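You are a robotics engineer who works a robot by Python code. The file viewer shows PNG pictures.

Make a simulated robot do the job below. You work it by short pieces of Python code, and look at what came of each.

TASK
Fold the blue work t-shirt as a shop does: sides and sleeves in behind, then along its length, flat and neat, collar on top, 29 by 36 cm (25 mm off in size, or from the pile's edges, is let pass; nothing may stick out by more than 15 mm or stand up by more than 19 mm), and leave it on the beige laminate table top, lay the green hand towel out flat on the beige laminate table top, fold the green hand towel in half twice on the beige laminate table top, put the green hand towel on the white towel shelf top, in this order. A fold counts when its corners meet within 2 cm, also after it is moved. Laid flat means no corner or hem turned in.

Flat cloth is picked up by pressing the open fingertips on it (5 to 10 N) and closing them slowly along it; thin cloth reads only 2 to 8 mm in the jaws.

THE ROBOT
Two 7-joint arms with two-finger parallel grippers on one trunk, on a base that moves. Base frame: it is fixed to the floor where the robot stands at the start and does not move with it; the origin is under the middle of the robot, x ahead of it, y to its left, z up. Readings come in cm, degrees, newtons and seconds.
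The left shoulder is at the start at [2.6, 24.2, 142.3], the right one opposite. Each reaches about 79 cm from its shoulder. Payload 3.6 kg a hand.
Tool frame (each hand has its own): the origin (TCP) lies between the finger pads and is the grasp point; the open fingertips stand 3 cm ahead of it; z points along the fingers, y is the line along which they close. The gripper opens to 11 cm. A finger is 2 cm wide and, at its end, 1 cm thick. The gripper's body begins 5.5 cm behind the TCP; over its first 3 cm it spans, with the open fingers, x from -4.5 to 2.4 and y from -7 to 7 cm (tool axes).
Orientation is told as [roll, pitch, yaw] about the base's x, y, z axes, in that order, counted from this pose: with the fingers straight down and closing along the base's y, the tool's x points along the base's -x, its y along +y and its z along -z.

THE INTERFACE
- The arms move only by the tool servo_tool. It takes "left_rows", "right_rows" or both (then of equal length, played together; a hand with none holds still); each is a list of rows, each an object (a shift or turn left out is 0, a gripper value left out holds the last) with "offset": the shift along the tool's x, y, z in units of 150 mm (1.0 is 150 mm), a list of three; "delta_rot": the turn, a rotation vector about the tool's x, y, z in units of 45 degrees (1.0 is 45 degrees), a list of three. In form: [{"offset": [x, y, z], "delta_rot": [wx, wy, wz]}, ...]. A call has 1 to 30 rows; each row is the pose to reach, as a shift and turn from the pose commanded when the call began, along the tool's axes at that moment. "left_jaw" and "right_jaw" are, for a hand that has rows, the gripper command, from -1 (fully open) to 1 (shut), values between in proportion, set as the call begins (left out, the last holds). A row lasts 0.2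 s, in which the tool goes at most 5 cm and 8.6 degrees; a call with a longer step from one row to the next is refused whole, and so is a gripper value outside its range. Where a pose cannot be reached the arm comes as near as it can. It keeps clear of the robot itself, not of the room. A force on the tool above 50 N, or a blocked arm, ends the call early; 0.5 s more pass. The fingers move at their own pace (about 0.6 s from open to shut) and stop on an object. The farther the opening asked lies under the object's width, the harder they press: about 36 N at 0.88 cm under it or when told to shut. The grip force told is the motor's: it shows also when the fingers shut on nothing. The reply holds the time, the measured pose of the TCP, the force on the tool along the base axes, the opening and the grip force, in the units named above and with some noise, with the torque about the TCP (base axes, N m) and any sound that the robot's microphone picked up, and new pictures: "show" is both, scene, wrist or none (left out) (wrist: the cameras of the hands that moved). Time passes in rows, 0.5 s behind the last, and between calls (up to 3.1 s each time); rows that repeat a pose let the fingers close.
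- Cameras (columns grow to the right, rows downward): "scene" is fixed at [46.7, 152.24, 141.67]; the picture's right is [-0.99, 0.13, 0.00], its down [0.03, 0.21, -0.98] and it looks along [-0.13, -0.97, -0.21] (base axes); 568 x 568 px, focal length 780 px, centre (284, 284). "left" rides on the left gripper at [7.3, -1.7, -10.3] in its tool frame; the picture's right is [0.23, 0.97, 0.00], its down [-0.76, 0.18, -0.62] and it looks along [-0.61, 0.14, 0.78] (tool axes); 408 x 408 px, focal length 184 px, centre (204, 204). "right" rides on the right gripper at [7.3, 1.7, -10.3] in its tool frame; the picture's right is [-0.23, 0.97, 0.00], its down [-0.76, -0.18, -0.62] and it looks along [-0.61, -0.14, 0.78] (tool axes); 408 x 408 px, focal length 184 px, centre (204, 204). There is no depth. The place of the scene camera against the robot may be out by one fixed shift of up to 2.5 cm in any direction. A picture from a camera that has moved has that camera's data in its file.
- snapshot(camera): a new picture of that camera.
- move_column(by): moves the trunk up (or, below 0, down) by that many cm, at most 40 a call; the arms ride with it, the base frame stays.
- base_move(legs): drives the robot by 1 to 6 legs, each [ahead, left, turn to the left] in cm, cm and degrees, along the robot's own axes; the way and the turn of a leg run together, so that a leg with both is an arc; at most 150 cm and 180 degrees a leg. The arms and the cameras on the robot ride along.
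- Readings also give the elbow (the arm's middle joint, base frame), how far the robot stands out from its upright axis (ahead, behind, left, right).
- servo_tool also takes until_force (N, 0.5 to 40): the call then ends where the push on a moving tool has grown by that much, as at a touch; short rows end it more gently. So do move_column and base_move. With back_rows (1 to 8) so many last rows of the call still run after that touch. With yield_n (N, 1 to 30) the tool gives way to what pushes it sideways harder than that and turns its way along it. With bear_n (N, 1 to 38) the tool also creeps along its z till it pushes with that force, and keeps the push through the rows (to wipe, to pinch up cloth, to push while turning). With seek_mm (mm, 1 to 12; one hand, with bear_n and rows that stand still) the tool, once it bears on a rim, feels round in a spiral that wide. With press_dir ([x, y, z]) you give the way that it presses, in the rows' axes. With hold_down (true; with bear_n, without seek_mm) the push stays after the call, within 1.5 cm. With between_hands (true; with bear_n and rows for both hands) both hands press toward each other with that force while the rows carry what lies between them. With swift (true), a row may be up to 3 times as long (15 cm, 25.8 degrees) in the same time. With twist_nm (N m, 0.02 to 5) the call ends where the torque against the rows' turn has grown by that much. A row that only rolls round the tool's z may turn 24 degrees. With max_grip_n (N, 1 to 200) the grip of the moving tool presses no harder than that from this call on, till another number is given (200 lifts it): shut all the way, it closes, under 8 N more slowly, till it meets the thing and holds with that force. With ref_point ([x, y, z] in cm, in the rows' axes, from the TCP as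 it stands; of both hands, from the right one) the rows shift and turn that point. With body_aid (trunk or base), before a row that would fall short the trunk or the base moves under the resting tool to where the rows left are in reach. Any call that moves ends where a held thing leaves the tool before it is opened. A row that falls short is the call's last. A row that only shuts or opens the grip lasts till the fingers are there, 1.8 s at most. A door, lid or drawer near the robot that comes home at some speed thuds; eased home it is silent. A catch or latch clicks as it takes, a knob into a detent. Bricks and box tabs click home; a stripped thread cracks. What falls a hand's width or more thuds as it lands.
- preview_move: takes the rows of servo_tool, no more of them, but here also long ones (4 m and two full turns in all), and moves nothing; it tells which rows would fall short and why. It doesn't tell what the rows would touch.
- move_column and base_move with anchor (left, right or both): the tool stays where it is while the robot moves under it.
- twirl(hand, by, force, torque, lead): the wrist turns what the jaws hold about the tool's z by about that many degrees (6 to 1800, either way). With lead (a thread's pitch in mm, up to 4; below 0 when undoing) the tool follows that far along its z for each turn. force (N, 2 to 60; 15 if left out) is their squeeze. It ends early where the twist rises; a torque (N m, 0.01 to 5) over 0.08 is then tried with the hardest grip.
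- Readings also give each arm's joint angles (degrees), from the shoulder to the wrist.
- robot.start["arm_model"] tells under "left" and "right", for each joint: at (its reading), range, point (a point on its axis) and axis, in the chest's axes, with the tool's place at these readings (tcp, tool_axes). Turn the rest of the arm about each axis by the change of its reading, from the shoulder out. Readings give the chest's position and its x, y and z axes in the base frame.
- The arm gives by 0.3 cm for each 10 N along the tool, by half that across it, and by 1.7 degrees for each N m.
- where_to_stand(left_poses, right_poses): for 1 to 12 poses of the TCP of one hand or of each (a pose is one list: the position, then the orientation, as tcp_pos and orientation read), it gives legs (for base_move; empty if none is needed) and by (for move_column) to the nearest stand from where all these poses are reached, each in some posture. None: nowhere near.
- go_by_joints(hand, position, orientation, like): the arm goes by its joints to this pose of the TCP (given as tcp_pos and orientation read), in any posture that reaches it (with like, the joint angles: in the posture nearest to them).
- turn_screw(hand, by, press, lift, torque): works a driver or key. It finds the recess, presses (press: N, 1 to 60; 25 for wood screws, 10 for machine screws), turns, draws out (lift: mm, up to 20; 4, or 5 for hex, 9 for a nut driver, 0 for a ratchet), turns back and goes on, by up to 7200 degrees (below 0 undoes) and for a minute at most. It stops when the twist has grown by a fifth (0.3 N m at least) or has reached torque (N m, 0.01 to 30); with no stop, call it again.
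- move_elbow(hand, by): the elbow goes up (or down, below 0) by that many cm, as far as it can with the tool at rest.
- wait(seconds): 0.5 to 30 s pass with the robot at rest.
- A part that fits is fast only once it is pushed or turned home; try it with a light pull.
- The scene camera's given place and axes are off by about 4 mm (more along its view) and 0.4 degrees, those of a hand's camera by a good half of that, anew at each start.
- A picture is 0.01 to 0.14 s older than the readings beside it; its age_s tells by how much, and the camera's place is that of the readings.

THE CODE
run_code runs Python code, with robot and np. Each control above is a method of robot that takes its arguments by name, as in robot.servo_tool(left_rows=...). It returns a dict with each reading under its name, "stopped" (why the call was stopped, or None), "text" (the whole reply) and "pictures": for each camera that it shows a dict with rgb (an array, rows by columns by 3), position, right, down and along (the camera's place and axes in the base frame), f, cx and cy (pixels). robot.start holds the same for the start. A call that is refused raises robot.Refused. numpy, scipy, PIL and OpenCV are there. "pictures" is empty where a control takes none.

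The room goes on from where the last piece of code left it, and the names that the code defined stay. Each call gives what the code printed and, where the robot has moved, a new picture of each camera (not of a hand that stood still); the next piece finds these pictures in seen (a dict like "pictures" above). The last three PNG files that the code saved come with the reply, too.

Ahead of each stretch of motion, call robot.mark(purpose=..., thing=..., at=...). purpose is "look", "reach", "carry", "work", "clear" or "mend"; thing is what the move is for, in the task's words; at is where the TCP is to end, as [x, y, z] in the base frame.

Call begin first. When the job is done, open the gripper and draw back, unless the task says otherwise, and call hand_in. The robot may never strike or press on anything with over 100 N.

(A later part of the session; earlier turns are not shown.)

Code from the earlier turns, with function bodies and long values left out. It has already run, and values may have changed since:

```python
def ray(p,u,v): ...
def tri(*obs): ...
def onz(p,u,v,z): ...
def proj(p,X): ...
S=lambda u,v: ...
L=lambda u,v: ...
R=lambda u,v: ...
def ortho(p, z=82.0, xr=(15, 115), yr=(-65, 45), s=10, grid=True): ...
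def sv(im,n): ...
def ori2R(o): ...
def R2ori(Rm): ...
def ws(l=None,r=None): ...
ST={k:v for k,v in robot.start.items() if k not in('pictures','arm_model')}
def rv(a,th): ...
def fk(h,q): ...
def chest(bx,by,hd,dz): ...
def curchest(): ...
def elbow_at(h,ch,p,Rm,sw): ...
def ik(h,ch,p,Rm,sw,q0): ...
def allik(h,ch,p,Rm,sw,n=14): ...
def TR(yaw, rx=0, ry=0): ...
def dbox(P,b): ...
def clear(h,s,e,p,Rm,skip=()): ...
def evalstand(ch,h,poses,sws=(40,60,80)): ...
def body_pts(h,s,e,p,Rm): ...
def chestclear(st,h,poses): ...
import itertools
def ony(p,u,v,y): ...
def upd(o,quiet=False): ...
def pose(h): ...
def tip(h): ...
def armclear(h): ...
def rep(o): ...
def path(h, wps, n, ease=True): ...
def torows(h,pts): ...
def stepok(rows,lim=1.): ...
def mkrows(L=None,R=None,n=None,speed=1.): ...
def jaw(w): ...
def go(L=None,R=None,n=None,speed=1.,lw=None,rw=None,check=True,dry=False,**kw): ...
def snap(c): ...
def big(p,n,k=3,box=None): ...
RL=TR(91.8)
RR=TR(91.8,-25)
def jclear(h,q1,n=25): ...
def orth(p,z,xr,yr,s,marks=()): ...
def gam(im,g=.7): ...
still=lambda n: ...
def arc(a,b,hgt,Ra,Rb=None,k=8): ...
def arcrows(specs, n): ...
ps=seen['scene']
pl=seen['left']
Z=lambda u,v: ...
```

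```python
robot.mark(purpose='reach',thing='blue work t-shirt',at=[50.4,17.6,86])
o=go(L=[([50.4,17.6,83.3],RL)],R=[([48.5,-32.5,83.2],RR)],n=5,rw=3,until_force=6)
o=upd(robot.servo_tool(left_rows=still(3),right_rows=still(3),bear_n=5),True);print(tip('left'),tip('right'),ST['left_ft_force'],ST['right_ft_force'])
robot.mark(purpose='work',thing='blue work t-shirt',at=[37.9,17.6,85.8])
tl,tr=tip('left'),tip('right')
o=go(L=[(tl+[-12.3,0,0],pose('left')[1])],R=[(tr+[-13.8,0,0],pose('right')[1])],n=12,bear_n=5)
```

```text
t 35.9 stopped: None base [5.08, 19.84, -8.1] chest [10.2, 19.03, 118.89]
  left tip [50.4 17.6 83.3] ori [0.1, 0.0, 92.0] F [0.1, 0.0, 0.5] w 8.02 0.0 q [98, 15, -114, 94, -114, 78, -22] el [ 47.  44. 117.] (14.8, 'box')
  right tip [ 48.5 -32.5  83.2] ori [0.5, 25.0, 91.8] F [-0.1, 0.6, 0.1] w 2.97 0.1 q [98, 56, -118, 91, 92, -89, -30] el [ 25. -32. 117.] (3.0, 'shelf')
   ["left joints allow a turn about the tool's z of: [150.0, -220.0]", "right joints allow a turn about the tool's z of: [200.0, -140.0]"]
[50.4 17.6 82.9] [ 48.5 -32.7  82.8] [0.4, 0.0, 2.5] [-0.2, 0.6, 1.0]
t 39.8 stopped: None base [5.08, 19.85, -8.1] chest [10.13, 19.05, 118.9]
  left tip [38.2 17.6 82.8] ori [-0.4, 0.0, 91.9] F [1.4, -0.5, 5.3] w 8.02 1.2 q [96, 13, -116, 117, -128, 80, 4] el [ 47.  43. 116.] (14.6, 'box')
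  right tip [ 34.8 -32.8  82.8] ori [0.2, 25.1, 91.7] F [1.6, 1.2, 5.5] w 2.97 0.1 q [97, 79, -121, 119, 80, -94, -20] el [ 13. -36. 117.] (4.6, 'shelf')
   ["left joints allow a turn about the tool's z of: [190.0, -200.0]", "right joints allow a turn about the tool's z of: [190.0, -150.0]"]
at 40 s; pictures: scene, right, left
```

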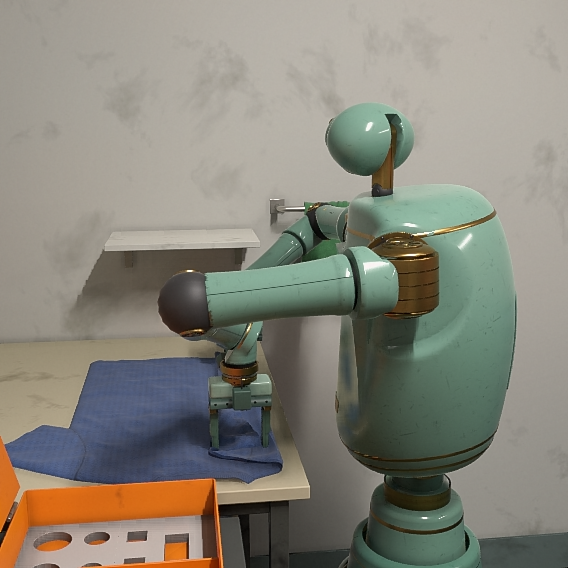

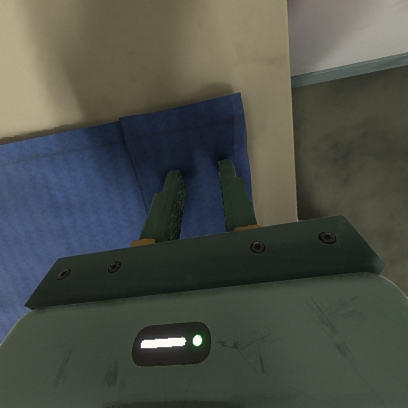

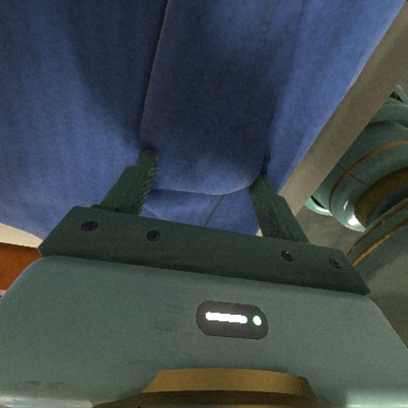

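```python
print(ST['chest axes'],ST['trunk travel left (down, up)'])
sv(orth(seen['scene'],82.1,(20,95),(-45,40),12),'a')
def chest(bx,by,hd,dz):
    pit=np.interp(-dz,[0,23.5,29,40],[1.03,8.4,11.5,17.7]);off=np.interp(-dz,[0,23.5,29,40],[.6,5.15,7.1,10.9])
    Rz=rv([0,0,1],np.radians(hd));return np.array([bx,by,142.35+dz])+Rz@np.array([off,0,0]),Rz@rv([0,1,0],np.radians(pit))
RL=TR(90);RR=TR(90,-25)
PL=[([75,17,85.3],RL),([63,17,95],RL),([50,17,87],RL)]
PR=[([68,-33.5,85.3],RR),([63,-33.5,89],RR),([57,-33.5,86],RR),([50,-33.5,86],RR)]
res=[]
for st in itertools.product((7,8.5),(10,13,16,19),(0,-4,-8,-12),(-23.5,-29,-34)):
    ch=chest(*st);a=evalstand(ch,'left',PL,(60,))
    if a[1]>59.3: continue
    b=evalstand(ch,'right',PR,(50,70,90))
    if b[1]>59.3: continue
    res.append((min(c[0] for c in b[2]),st,a[:2],b))
res.sort(key=lambda r:-r[0])
for r in res[:14]: print(r)
```

```text
[[0.9798, -0.1372, -0.1453], [0.1387, 0.9903, -0.0001], [0.1439, -0.02, 0.9894]] [-30.2, 46.1]
(-1.0, (7, 19, -12, -34), (36, np.float64(57.6)), (42, np.float64(58.8), [(3.3, 'shelf'), (-1.0, 'shelf'), (1.1, 'shelf')]))
(-1.4, (8.5, 19, -12, -34), (35, np.float64(56.2)), (41, np.float64(57.4), [(3.1, 'shelf'), (-1.4, 'shelf'), (0.8, 'shelf')]))
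(-1.5, (8.5, 19, -8, -34), (37, np.float64(58.0)), (39, np.float64(55.9), [(3.2, 'shelf'), (-1.5, 'shelf'), (0.8, 'shelf')]))
(-2.4, (8.5, 16, -12, -29), (35, np.float64(57.3)), (42, np.float64(58.9), [(2.5, 'shelf'), (-2.4, 'shelf'), (-1.7, 'shelf')]))
(-2.5, (8.5, 16, -8, -29), (37, np.float64(59.0)), (41, np.float64(57.3), [(2.4, 'shelf'), (-2.5, 'shelf'), (-1.8, 'shelf')]))
(-3.2, (7, 16, -12, -34), (34, np.float64(56.4)), (41, np.float64(57.9), [(1.9, 'shelf'), (-3.2, 'shelf'), (-0.1, 'shelf')]))
(-3.4, (7, 16, -8, -34), (36, np.float64(58.2)), (39, np.float64(56.3), [(1.9, 'shelf'), (-3.4, 'shelf'), (-0.1, 'shelf')]))
(-3.4, (8.5, 13, -12, -29), (34, np.float64(56.2)), (41, np.float64(58.1), [(1.4, 'shelf'), (-3.4, 'shelf'), (-2.7, 'shelf')]))
(-3.5, (8.5, 13, -8, -29), (35, np.float64(58.0)), (40, np.float64(56.5), [(1.3, 'shelf'), (-3.5, 'shelf'), (-2.9, 'shelf')]))
(-3.6, (8.5, 16, -12, -34), (33, np.float64(55.0)), (40, np.float64(56.5), [(1.8, 'shelf'), (-3.6, 'shelf'), (-0.2, 'shelf')]))
(-3.7, (8.5, 16, -4, -34), (37, np.float64(58.7)), (37, np.float64(53.4), [(2.0, 'shelf'), (-3.7, 'shelf'), (-0.4, 'shelf')]))
(-3.8, (8.5, 16, -8, -34), (35, np.float64(56.8)), (38, np.float64(54.9), [(1.9, 'shelf'), (-3.8, 'shelf'), (-0.4, 'shelf')]))
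(-4.3, (7, 10, -12, -29), (33, np.float64(56.8)), (42, np.float64(59.0), [(0.6, 'shelf'), (-4.3, 'shelf'), (-3.0, 'shelf')]))
(-4.4, (8.5, 10, -4, -29), (36, np.float64(58.8)), (37, np.float64(54.3), [(0.4, 'shelf'), (-4.4, 'shelf'), (-4.2, 'shelf')]))
at 40 s; pictures: a.png
```

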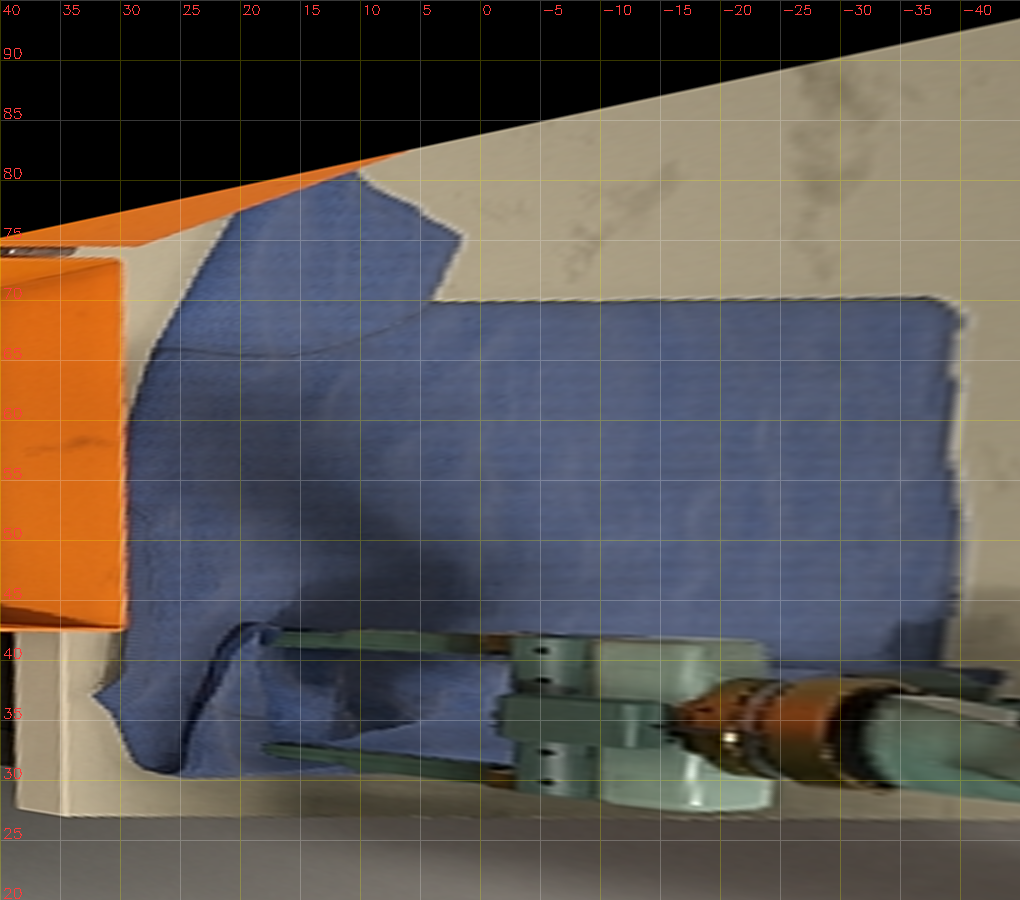

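```python
def TP(t,Rm): return (np.array(t,float)-3*Rm[:,2],Rm)
PL=[TP([75,17,82.3],RL),TP([63,17,92],RL),TP([50,17,84],RL)]
PR=[TP([68,-35,82.6],TR(90,-28)),TP([63,-35,86.5],TR(90,-32)),TP([57,-35,84],TR(90,-36)),TP([50,-35,83.3],TR(90,-40))]
res=[]
for st in itertools.product((7,8.5),(18,20,22,24),(-8,-12,-15),(-29,-34)):
    ch=chest(*st);a=evalstand(ch,'left',PL,(60,))
    if a[1]>59: continue
    b=evalstand(ch,'right',PR,(50,70,90))
    if b[1]>59: continue
    res.append((min(c[0] for c in b[2]),st,a,b))
res.sort(key=lambda r:-r[0])
for r in res[:10]: print(r)
```

```text
(2.8, (8.5, 24, -12, -34), (39, np.float64(58.5), [(6.3, 'lid')]), (41, np.float64(58.9), [(5.9, 'shelf'), (2.8, 'shelf'), (5.3, 'shelf')]))
(1.0, (8.5, 22, -12, -34), (37, np.float64(57.5), [(6.0, 'lid')]), (41, np.float64(58.2), [(5.3, 'shelf'), (1.0, 'shelf'), (3.9, 'shelf')]))
(-0.2, (7, 20, -12, -34), (37, np.float64(58.0), [(6.9, 'lid')]), (41, np.float64(58.9), [(4.4, 'shelf'), (-0.2, 'shelf'), (3.0, 'shelf')]))
(-0.5, (8.5, 20, -15, -34), (34, np.float64(55.3), [(5.2, 'lid')]), (41, np.float64(58.7), [(4.2, 'shelf'), (-0.5, 'shelf'), (2.8, 'shelf')]))
(-0.8, (8.5, 20, -12, -34), (36, np.float64(56.6), [(5.9, 'lid')]), (40, np.float64(57.5), [(4.2, 'shelf'), (-0.8, 'shelf'), (2.7, 'shelf')]))
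(-1.1, (8.5, 20, -8, -34), (38, np.float64(58.5), [(7.1, 'lid')]), (38, np.float64(56.0), [(4.1, 'shelf'), (-1.1, 'shelf'), (2.5, 'shelf')]))
(-1.9, (7, 18, -12, -34), (36, np.float64(57.2), [(6.7, 'lid')]), (40, np.float64(58.3), [(3.4, 'shelf'), (-1.9, 'shelf'), (2.0, 'shelf')]))
(-2.2, (8.5, 18, -15, -34), (33, np.float64(54.5), [(5.2, 'lid')]), (40, np.float64(58.1), [(3.3, 'shelf'), (-2.2, 'shelf'), (1.9, 'shelf')]))
(-2.3, (7, 18, -8, -34), (37, np.float64(59.0), [(8.0, 'lid')]), (39, np.float64(56.7), [(3.3, 'shelf'), (-2.3, 'shelf'), (1.8, 'shelf')]))
(-2.5, (8.5, 18, -12, -34), (34, np.float64(55.8), [(5.8, 'lid')]), (39, np.float64(56.9), [(3.2, 'shelf'), (-2.5, 'shelf'), (1.7, 'shelf')]))
at 40 s; pictures: none, as the robot has not moved
```

```python
PL=[TP([74.5,17,82.3],RL),TP([63,17,92],RL),TP([50,17,84],RL)]
for st in[(7,20,-12,-34),(7,22,-12,-34),(7,21,-13,-34),(7,21,-12,-33),(6.5,20,-12,-34)]:
    ch=chest(*st);print(st,evalstand(ch,'left',PL,(60,)),[evalstand(ch,'right',[p],(50,70,80,90))[1:] for p in PR])
```

```text
(7, 20, -12, -34) (37, np.float64(57.5), [(6.9, 'lid')]) [(np.float64(58.9), [(9.0, 'shelf'), (9.0, 'shelf'), (9.0, 'shelf'), (9.0, 'shelf')]), (np.float64(53.5), [(5.9, 'shelf'), (5.8, 'shelf'), (5.3, 'shelf'), (5.7, 'shelf')]), (np.float64(47.8), [(5.9, 'shelf'), (2.3, 'shelf'), (2.0, 'shelf'), (3.4, 'shelf')]), (np.float64(41.1), [(4.4, 'shelf'), (-0.2, 'shelf'), (0.2, 'shelf'), (3.0, 'shelf')])]
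(7, 22, -12, -34) (38, np.float64(58.4), [(7.1, 'lid')]) [(np.float64(59.6), [(9.0, 'shelf'), (9.0, 'shelf'), (9.0, 'shelf'), (9.0, 'shelf')]), (np.float64(54.2), [(5.9, 'shelf'), (5.9, 'shelf'), (5.9, 'shelf'), (5.9, 'shelf')]), (np.float64(48.5), [(7.2, 'shelf'), (3.9, 'shelf'), (3.6, 'shelf'), (4.7, 'shelf')]), (np.float64(41.9), [(5.5, 'shelf'), (1.5, 'shelf'), (1.9, 'shelf'), (4.2, 'shelf')])]
(7, 21, -13, -34) (37, np.float64(57.5), [(6.7, 'lid')]) [(np.float64(59.6), [(9.0, 'shelf'), (9.0, 'shelf'), (9.0, 'shelf'), (9.0, 'shelf')]), (np.float64(54.3), [(5.9, 'shelf'), (5.9, 'shelf'), (5.9, 'shelf'), (5.9, 'shelf')]), (np.float64(48.5), [(6.6, 'shelf'), (3.2, 'shelf'), (2.9, 'shelf'), (4.2, 'shelf')]), (np.float64(41.9), [(4.9, 'shelf'), (0.8, 'shelf'), (1.2, 'shelf'), (3.6, 'shelf')])]
(7, 21, -12, -33) (38, np.float64(58.4), [(7.3, 'lid')]) [(np.float64(59.7), [(9.0, 'shelf'), (9.0, 'shelf'), (9.0, 'shelf'), (9.0, 'shelf')]), (np.float64(54.3), [(5.9, 'shelf'), (5.9, 'shelf'), (5.9, 'shelf'), (5.9, 'shelf')]), (np.float64(48.6), [(6.8, 'shelf'), (3.3, 'shelf'), (2.9, 'shelf'), (4.0, 'shelf')]), (np.float64(42.0), [(5.1, 'shelf'), (0.8, 'shelf'), (1.1, 'shelf'), (3.4, 'shelf')])]
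(6.5, 20, -12, -34) (37, np.float64(58.0), [(7.2, 'lid')]) [(np.float64(59.4), [(9.0, 'shelf'), (9.0, 'shelf'), (9.0, 'shelf'), (9.0, 'shelf')]), (np.float64(54.0), [(5.9, 'shelf'), (5.9, 'shelf'), (5.8, 'shelf'), (5.9, 'shelf')]), (np.float64(48.2), [(6.1, 'shelf'), (2.5, 'shelf'), (2.3, 'shelf'), (3.6, 'shelf')]), (np.float64(41.6), [(4.5, 'shelf'), (-0.0, 'shelf'), (0.4, 'shelf'), (3.1, 'shelf')])]
at 40 s; pictures: none, as the robot has not moved
```

```python
def drive_to(x,y,hd,**kw):
    bx,by,h0=ST['robot x, y, heading'];d=np.radians(hd-h0);v=rv([0,0,1],-np.radians(h0)-d/2)@np.array([x-bx,y-by,0])
    if abs(d)>1e-3: v=v*(d/2)/np.sin(d/2)
    return upd(robot.base_move(legs=[[float(v[0]),float(v[1]),float(hd-h0)]],**kw))
robot.mark(purpose='reach',thing='blue work t-shirt',at=[74.5,17,85])
tl,tr=tip('left'),tip('right')
o=go(L=[(tl+[0.5,0,4],RL),([62,18,102],TR(93))],R=[(tr+[0.5,1,4],RR),([56,-25,101],TR(93,-28))],lw=4,rw=3.2)
P2={c:snap(c) for c in('left','right')}
o=drive_to(7,21,-11)
o=upd(robot.move_column(by=-11.5))
sv(gam(orth(P2['left'],82.1,(25,90),(-5,40),16)),'a');sv(gam(orth(P2['right'],82.1,(25,90),(-45,5),16)),'b')
```

```text
t 42.9 stopped: None base [5.08, 19.85, -8.1] chest [10.21, 19.04, 118.91]
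  left tip [ 62.1  18.1 101.6] ori [0.4, 0.4, 92.7] F [0.0, 0.0, 0.2] w 4.02 0.0 q [115, 12, -109, 68, -99, 98, -57] el [ 46.  42. 127.] (12.7, 'lid')
  right tip [ 56.1 -25.2 100.6] ori [1.9, 27.9, 93.6] F [0.1, 0.2, 0.1] w 3.27 0.0 q [112, 43, -108, 84, 118, -120, -20] el [ 30. -27. 123.] (10.6, 'shelf')
   ["left joints allow a turn about the tool's z of: [110.0, -230.0]", "right joints allow a turn about the tool's z of: [200.0, -170.0]"]
t 44.0 stopped: None base [7.1, 21.29, -10.6] chest [11.93, 19.86, 118.92]
  left tip [ 63.7  16.4 101.7] ori [0.3, 0.4, 89.8] F [-0.4, 0.4, 0.3] w 4.02 0.0 q [115, 11, -109, 68, -99, 98, -57] el [ 49.  41. 127.] (14.0, 'lid')
  right tip [ 55.5 -26.5 100.7] ori [1.8, 27.9, 90.7] F [0.0, 0.3, 0.3] w 3.27 0.1 q [112, 43, -108, 85, 118, -120, -20] el [ 30. -28. 123.] (10.1, 'shelf')
t 45.9 stopped: None base [7.09, 21.29, -10.6] chest [16.3, 19.09, 107.31]
  left tip [63.8 16.4 90.3] ori [0.3, 0.4, 89.8] F [0.0, 0.2, 0.0] w 4.02 0.2 q [124, 17, -107, 83, -100, 97, -47] el [ 53.  43. 116.] (10.2, 'lid')
  right tip [ 55.6 -26.4  89.3] ori [1.7, 28.0, 90.6] F [-0.2, 0.0, 0.0] w 3.27 0.1 q [118, 50, -104, 98, 121, -128, -10] el [ 31. -31. 111.] (2.6, 'shelf')
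at 46 s; pictures: scene, right, left, a.png, b.png
```

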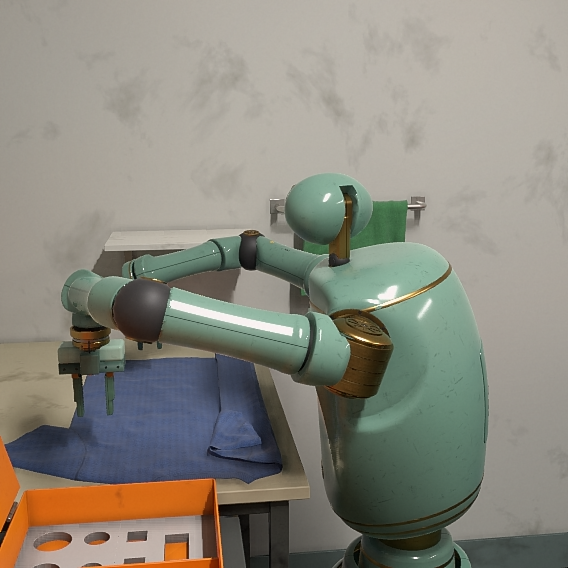

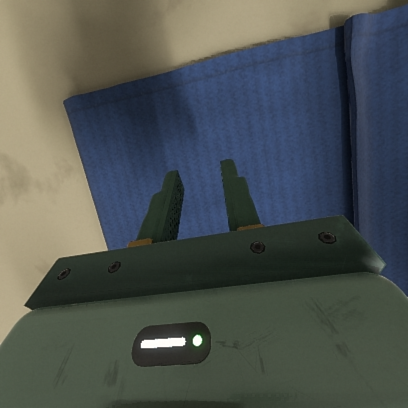

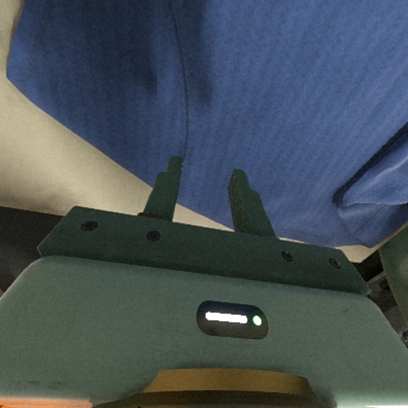

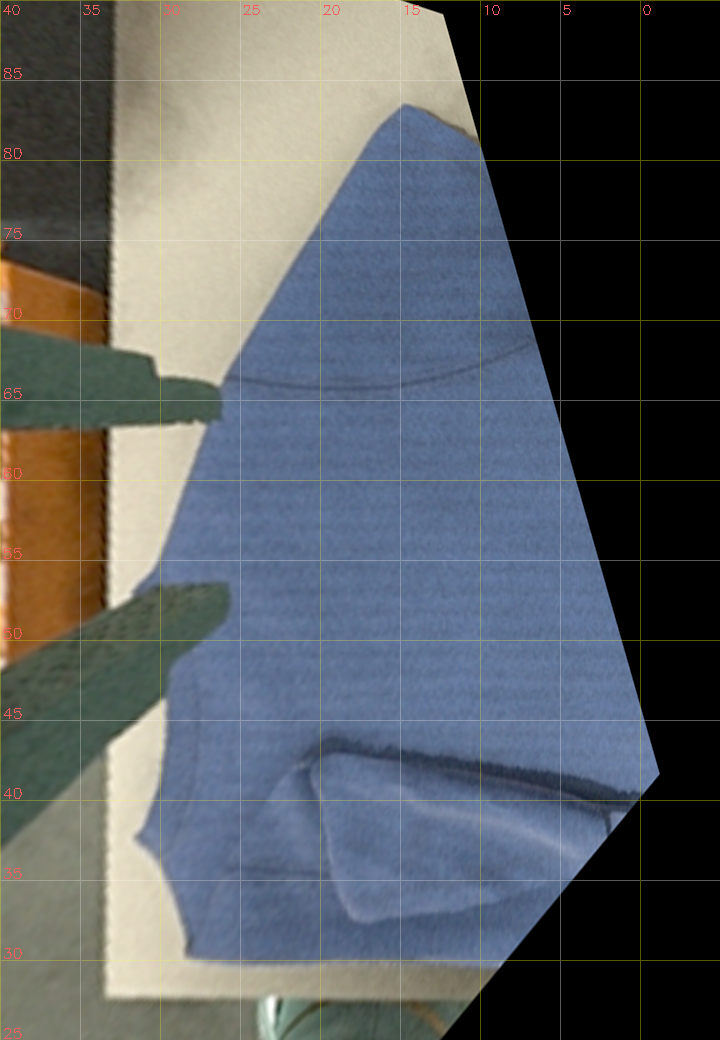

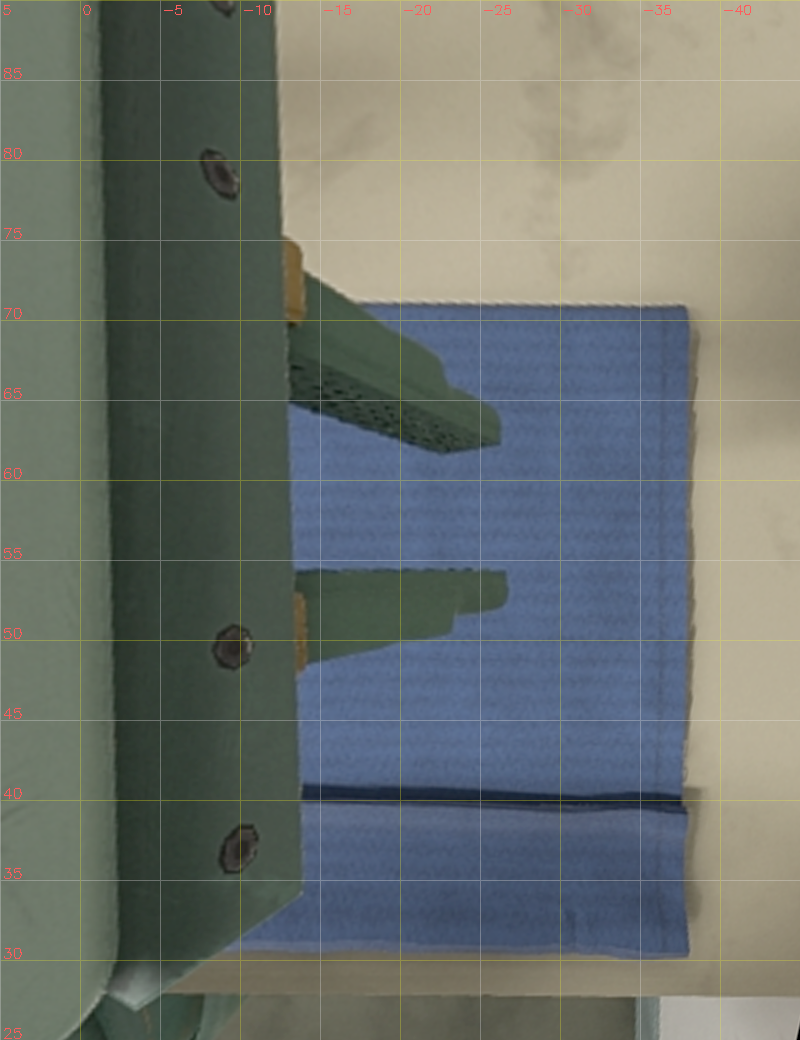

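```python
RR=TR(90,-27)
robot.mark(purpose='reach',thing='blue work t-shirt',at=[74.6,15.6,85.3])
o=go(L=[([73,15.8,87.5],RL),([74.6,15.6,83.0],RL)],R=[([66.5,-33,87],RR),([68.2,-35.0,83.2],RR)],speed=.7)
sv(gam(orth(snap('right'),82.1,(52,80),(-46,-22),32)),'a');sv(gam(orth(snap('left'),82.1,(60,88),(3,30),32)),'b')
```

```text
t 47.8 stopped: None base [7.1, 21.29, -10.6] chest [16.36, 19.06, 107.31]
  left tip [74.6 15.6 82.9] ori [0.2, 0.1, 89.9] F [-0.1, 0.1, 0.1] w 4.02 0.0 q [111, 1, -112, 39, -99, 97, -73] el [ 53.  34. 109.] (7.8, 'lid')
  right tip [ 68.3 -35.   83. ] ori [0.3, 26.8, 90.2] F [-0.1, 0.5, 0.0] w 3.27 0.1 q [102, 29, -92, 40, 97, -104, -54] el [ 40. -23. 105.] (8.5, 'shelf')
   ["left joints allow a turn about the tool's z of: [100.0, -250.0]", "right joints allow a turn about the tool's z of: [230.0, -110.0]"]
at 48 s; pictures: scene, right, left, a.png, b.png
```

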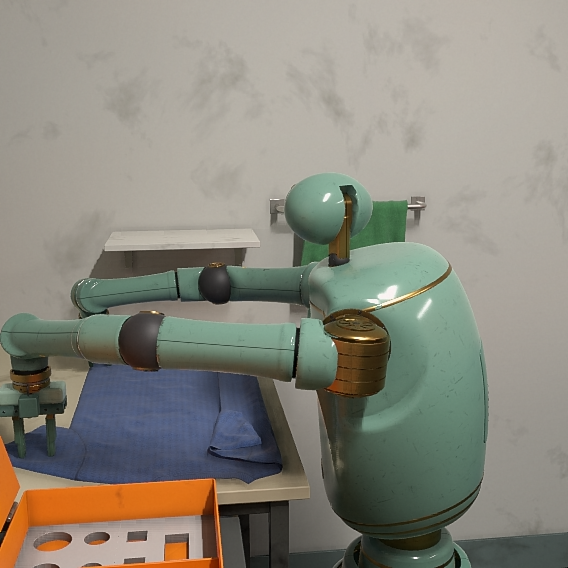

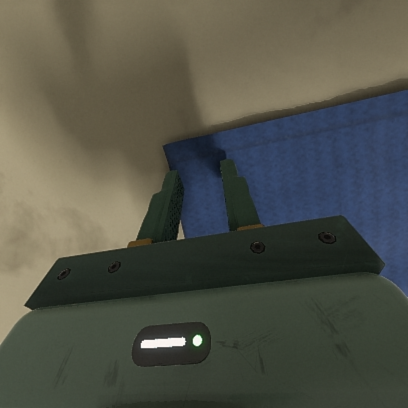

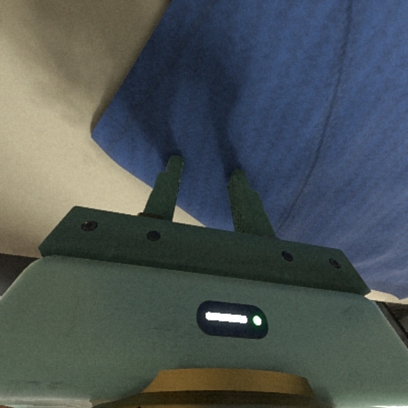

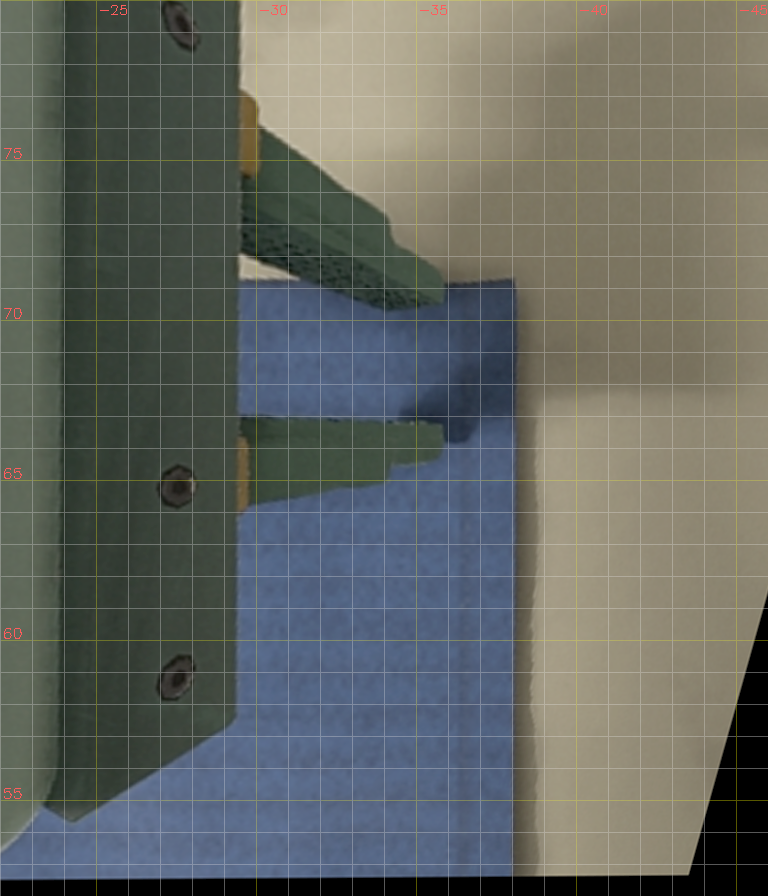

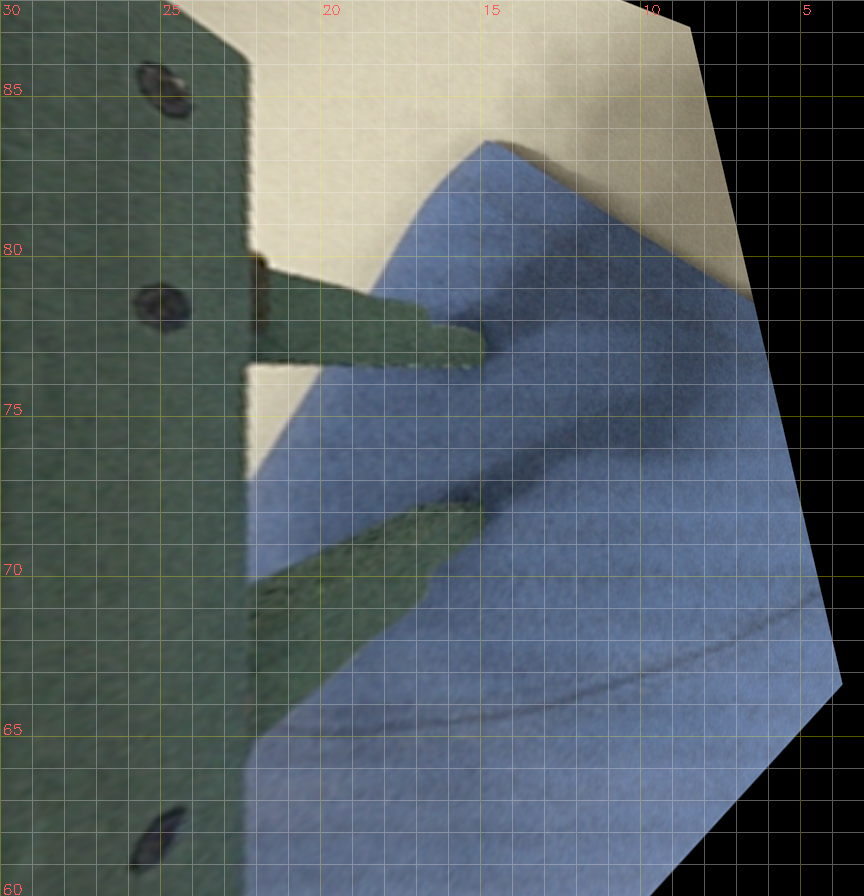

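```python
def pinch(hs=('left','right'),f=7,n=6):
    o=upd(robot.servo_tool(**{h+'_rows':still(n) for h in hs},bear_n=f),True)
    print('pressed',[(tip(h),ST[h+'_ft_force']) for h in hs])
    low=[h for h in hs if ST[h+'_ft_force'][2]<.6*f]
    if low:
        o=upd(robot.servo_tool(**{h+'_rows':still(3) for h in low},bear_n=f),True);print('pressed',[(tip(h),ST[h+'_ft_force']) for h in hs])
    return upd(robot.servo_tool(**{h+'_rows':still(3) for h in hs},**{h+'_jaw':1 for h in hs},bear_n=f,max_grip_n=7.5))
S0=snap('scene')
robot.mark(purpose='work',thing='blue work t-shirt',at=[74.6,15.6,85.3])
o=pinch()
S1=snap('scene')
sv(orth(S0,82.1,(25,65),(-45,40),14),'a');sv(orth(S1,82.1,(25,65),(-45,40),14),'b')
```

```text
pressed [(array([74.6, 15.6, 82.6]), [0.9, -0.2, 7.0]), (array([ 68.2, -35.4,  82.4]), [-0.2, 2.2, 7.1])]
t 52.8 stopped: None base [7.1, 21.29, -10.6] chest [16.24, 19.11, 107.33]
  left tip [74.5 15.6 82.6] ori [-0.1, 0.3, 90.2] F [-0.8, -0.2, 6.6] w 0.43 9.7 q [110, 2, -112, 40, -99, 96, -72] el [ 53.  35. 108.] (7.7, 'lid')
  right tip [ 68.2 -35.5  82.5] ori [0.0, 27.1, 90.0] F [-0.7, 0.2, 6.6] w 0.46 8.0 q [101, 28, -92, 39, 96, -103, -55] el [ 40. -23. 105.] (8.9, 'shelf')
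   ["left joints allow a turn about the tool's z of: [100.0, -240.0]", "right joints allow a turn about the tool's z of: [230.0, -110.0]"]
at 53 s; pictures: scene, right, left, a.png, b.png
```

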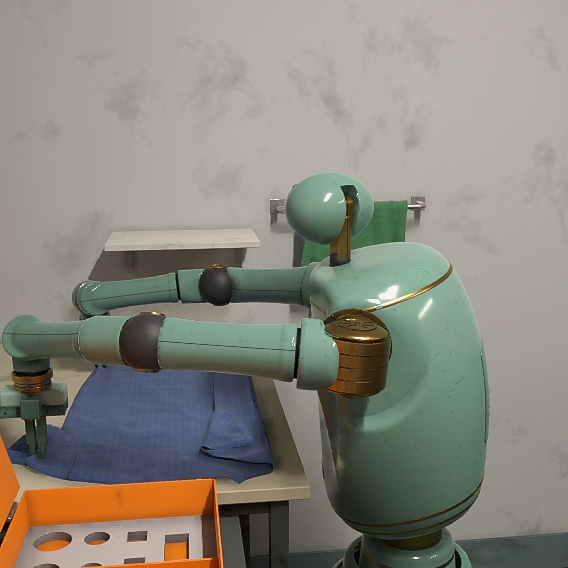

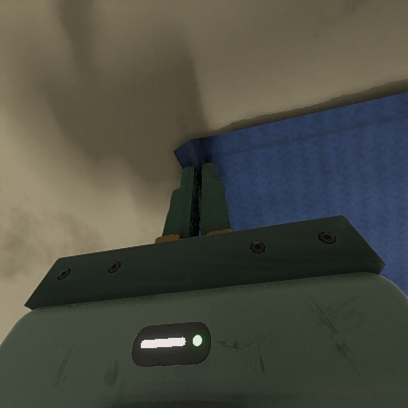

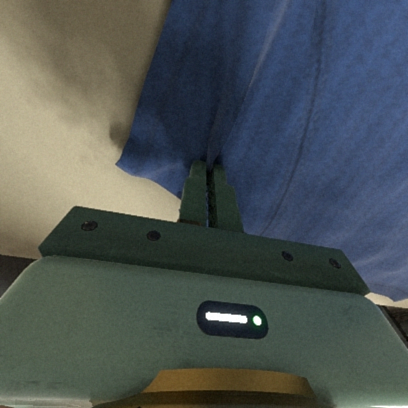

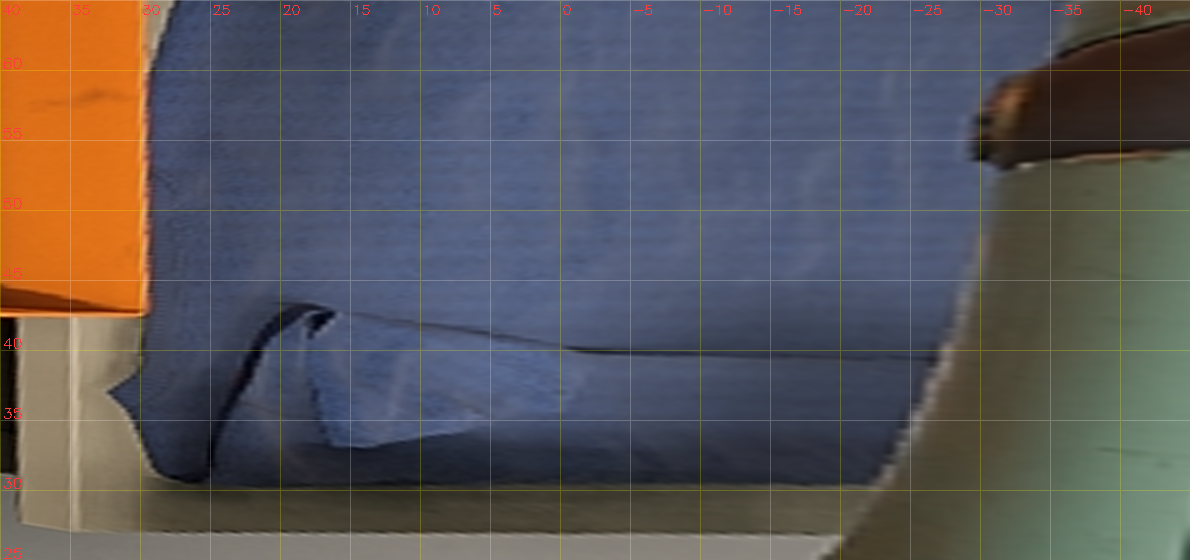

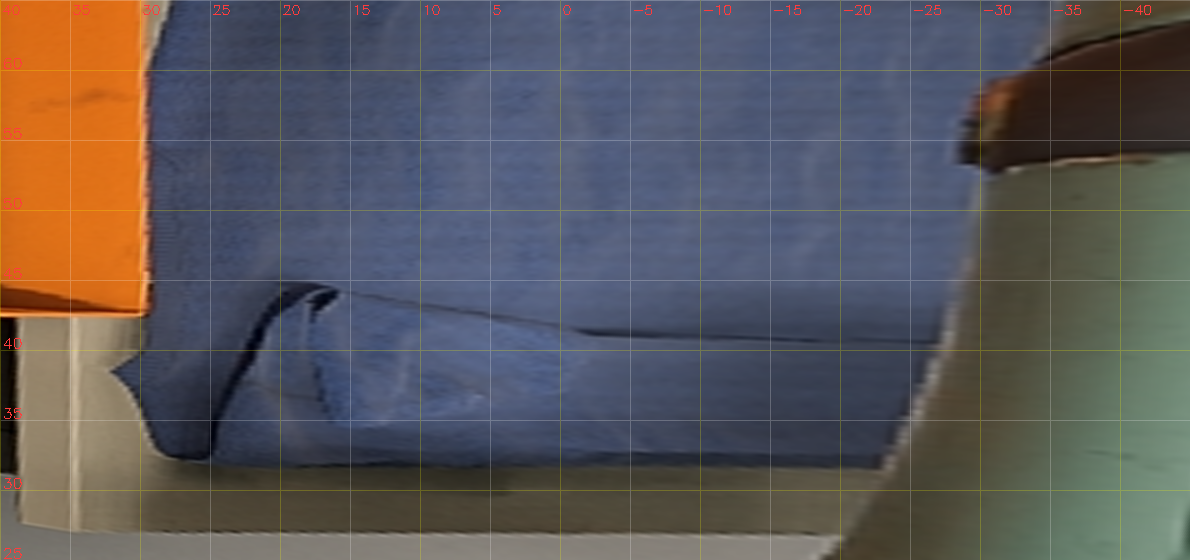

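```python
RR2=TR(90,-33)
rows=arcrows({'left':([49.3,15.6,84.0],10,RL),'right':([55.7,-35.3,84.0],4.7,RR2)},16)
print(robot.preview_move(**rows)['text'])
robot.mark(purpose='work',thing='blue work t-shirt',at=[49.3,15.6,87])
o=upd(robot.servo_tool(**rows,max_grip_n=15))
sv(gam(orth(snap('right'),82.6,(40,68),(-46,-22),32)),'a');sv(gam(orth(snap('left'),82.8,(30,68),(-2,34),26)),'b');big(snap('scene'),'c',5,(90,320,300,500))
```

```text
every row is in reach
t 56.4 stopped: None base [7.1, 21.29, -10.6] chest [16.28, 19.09, 107.46]
  left tip [49.4 15.6 83.7] ori [0.4, -0.3, 89.8] F [-0.1, 0.1, 0.7] w 0.41 13.4 q [118, 17, -106, 113, -108, 89, -13] el [ 53.  43. 113.] (14.4, 'lid')
  right tip [ 55.7 -35.4  83.6] ori [0.4, 32.9, 90.1] F [-0.1, 0.3, 0.7] w 0.41 17.0 q [105, 56, -98, 91, 100, -118, -25] el [ 29. -33. 106.] (1.7, 'shelf')
   ["left joints allow a turn about the tool's z of: [160.0, -220.0]", "right joints allow a turn about the tool's z of: [200.0, -140.0]"]
at 57 s; pictures: scene, right, left, a.png, b.png, c.png
```

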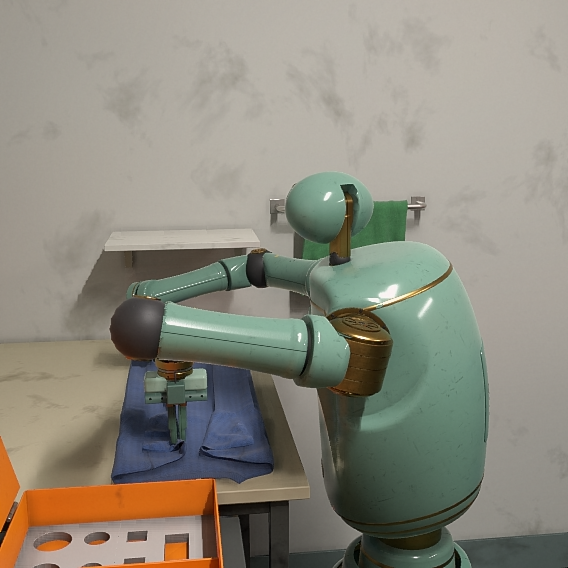

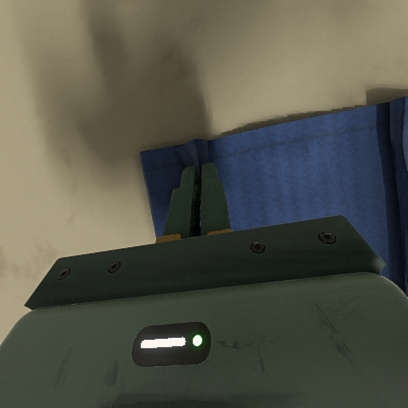

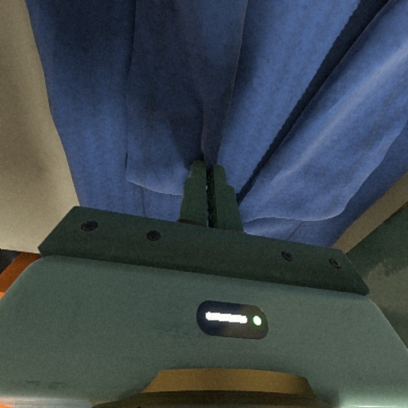

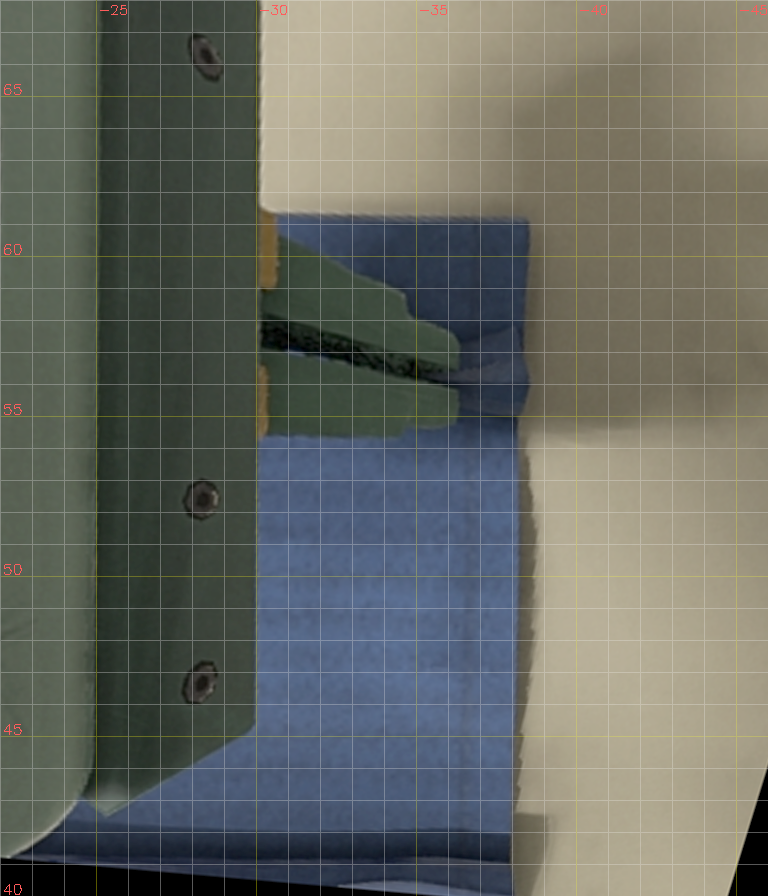

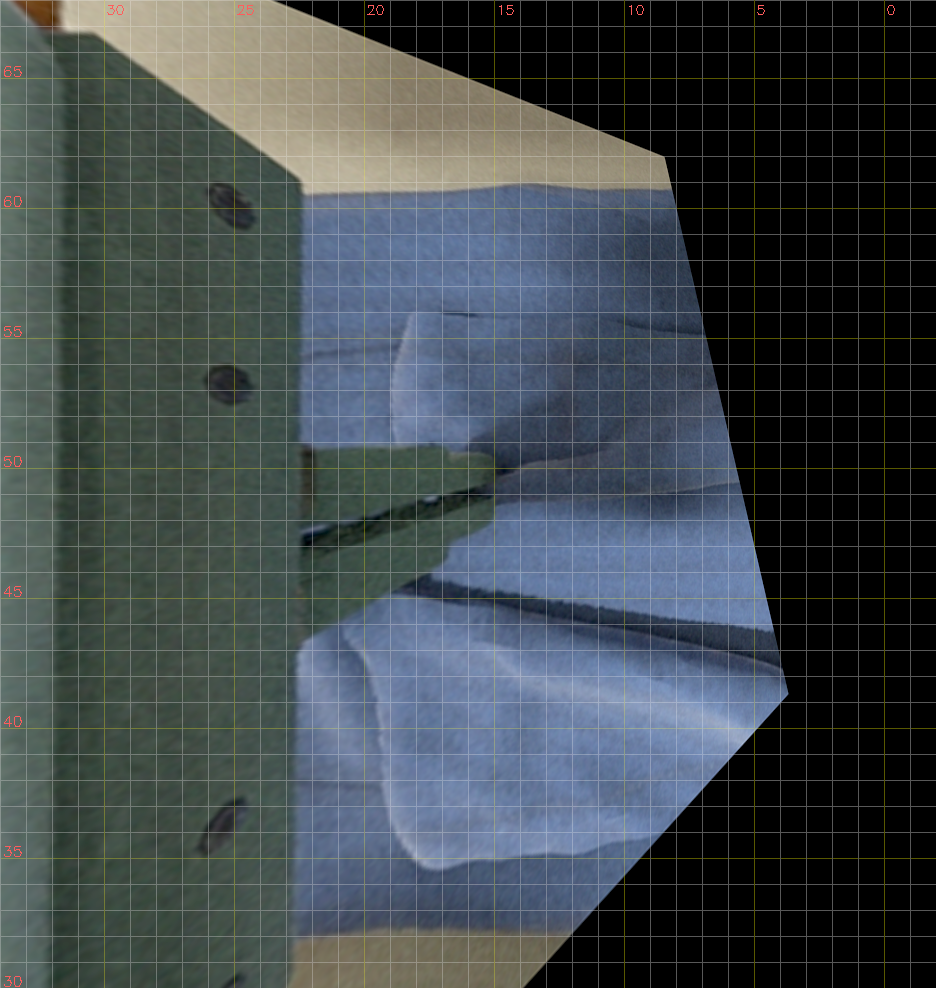

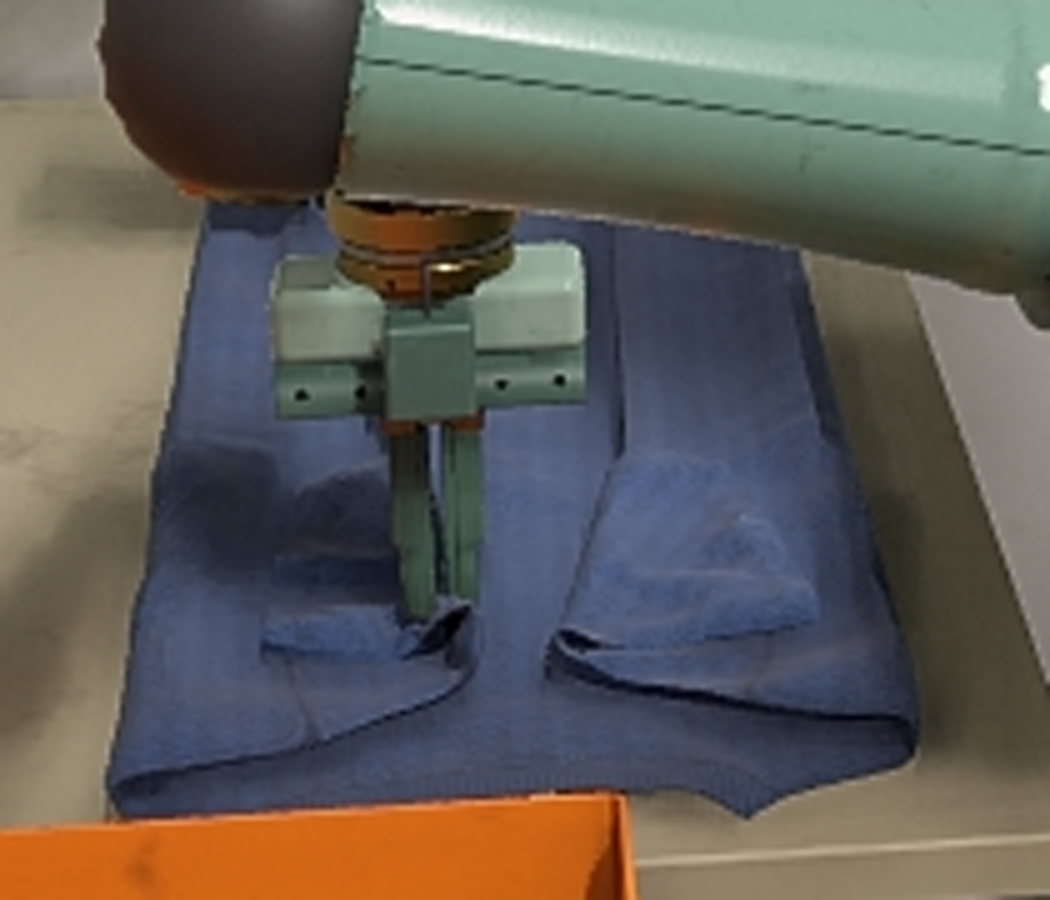

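```python
tl,tr=tip('left'),tip('right')
RR3=TR(90,-37)
rows=mkrows(L=[(tl+[0,0,2.2],RL),([47.2,15.8,86.2],RL),([46.9,15.8,83.3],RL)],
            R=[([54,-35.4,83.4],RR2),([51,-35.4,83.3],TR(90,-35)),([47.8,-35.3,83.3],RR3),([47.5,-33,86.5],RR3)],n=12)
rows={k:still(2)+v for k,v in rows.items()}
print(robot.preview_move(**rows)['text'])
robot.mark(purpose='work',thing='blue work t-shirt',at=[47.8,-33.5,85.7])
o=upd(robot.servo_tool(**rows,left_jaw=jaw(3.2),right_jaw=jaw(3.6)))
o=upd(robot.servo_tool(left_rows=still(4),bear_n=6),True);print(tip('left'),ST['left_ft_force'])
big(snap('right'),'a',4,(60,20,340,230))
```

```text
every row is in reach
t 60.0 stopped: None base [7.1, 21.29, -10.6] chest [16.3, 19.1, 107.46]
  left tip [46.9 15.9 83.3] ori [-0.4, -0.2, 89.8] F [-0.1, -0.3, 0.5] w 3.21 0.0 q [118, 17, -105, 118, -111, 89, -6] el [ 53.  43. 113.] (14.4, 'lid')
  right tip [ 47.5 -33.1  86.5] ori [0.0, 36.6, 90.3] F [-0.2, 0.1, -0.1] w 3.59 0.1 q [111, 67, -102, 116, 108, -133, -6] el [ 23. -35. 108.] (1.2, 'shelf')
   ["left joints allow a turn about the tool's z of: [170.0, -210.0]", "right joints allow a turn about the tool's z of: [180.0, -170.0]"]
[46.9 15.8 82.9] [0.4, 0.2, 3.2]
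at 61 s; pictures: scene, right, left, a.png
```

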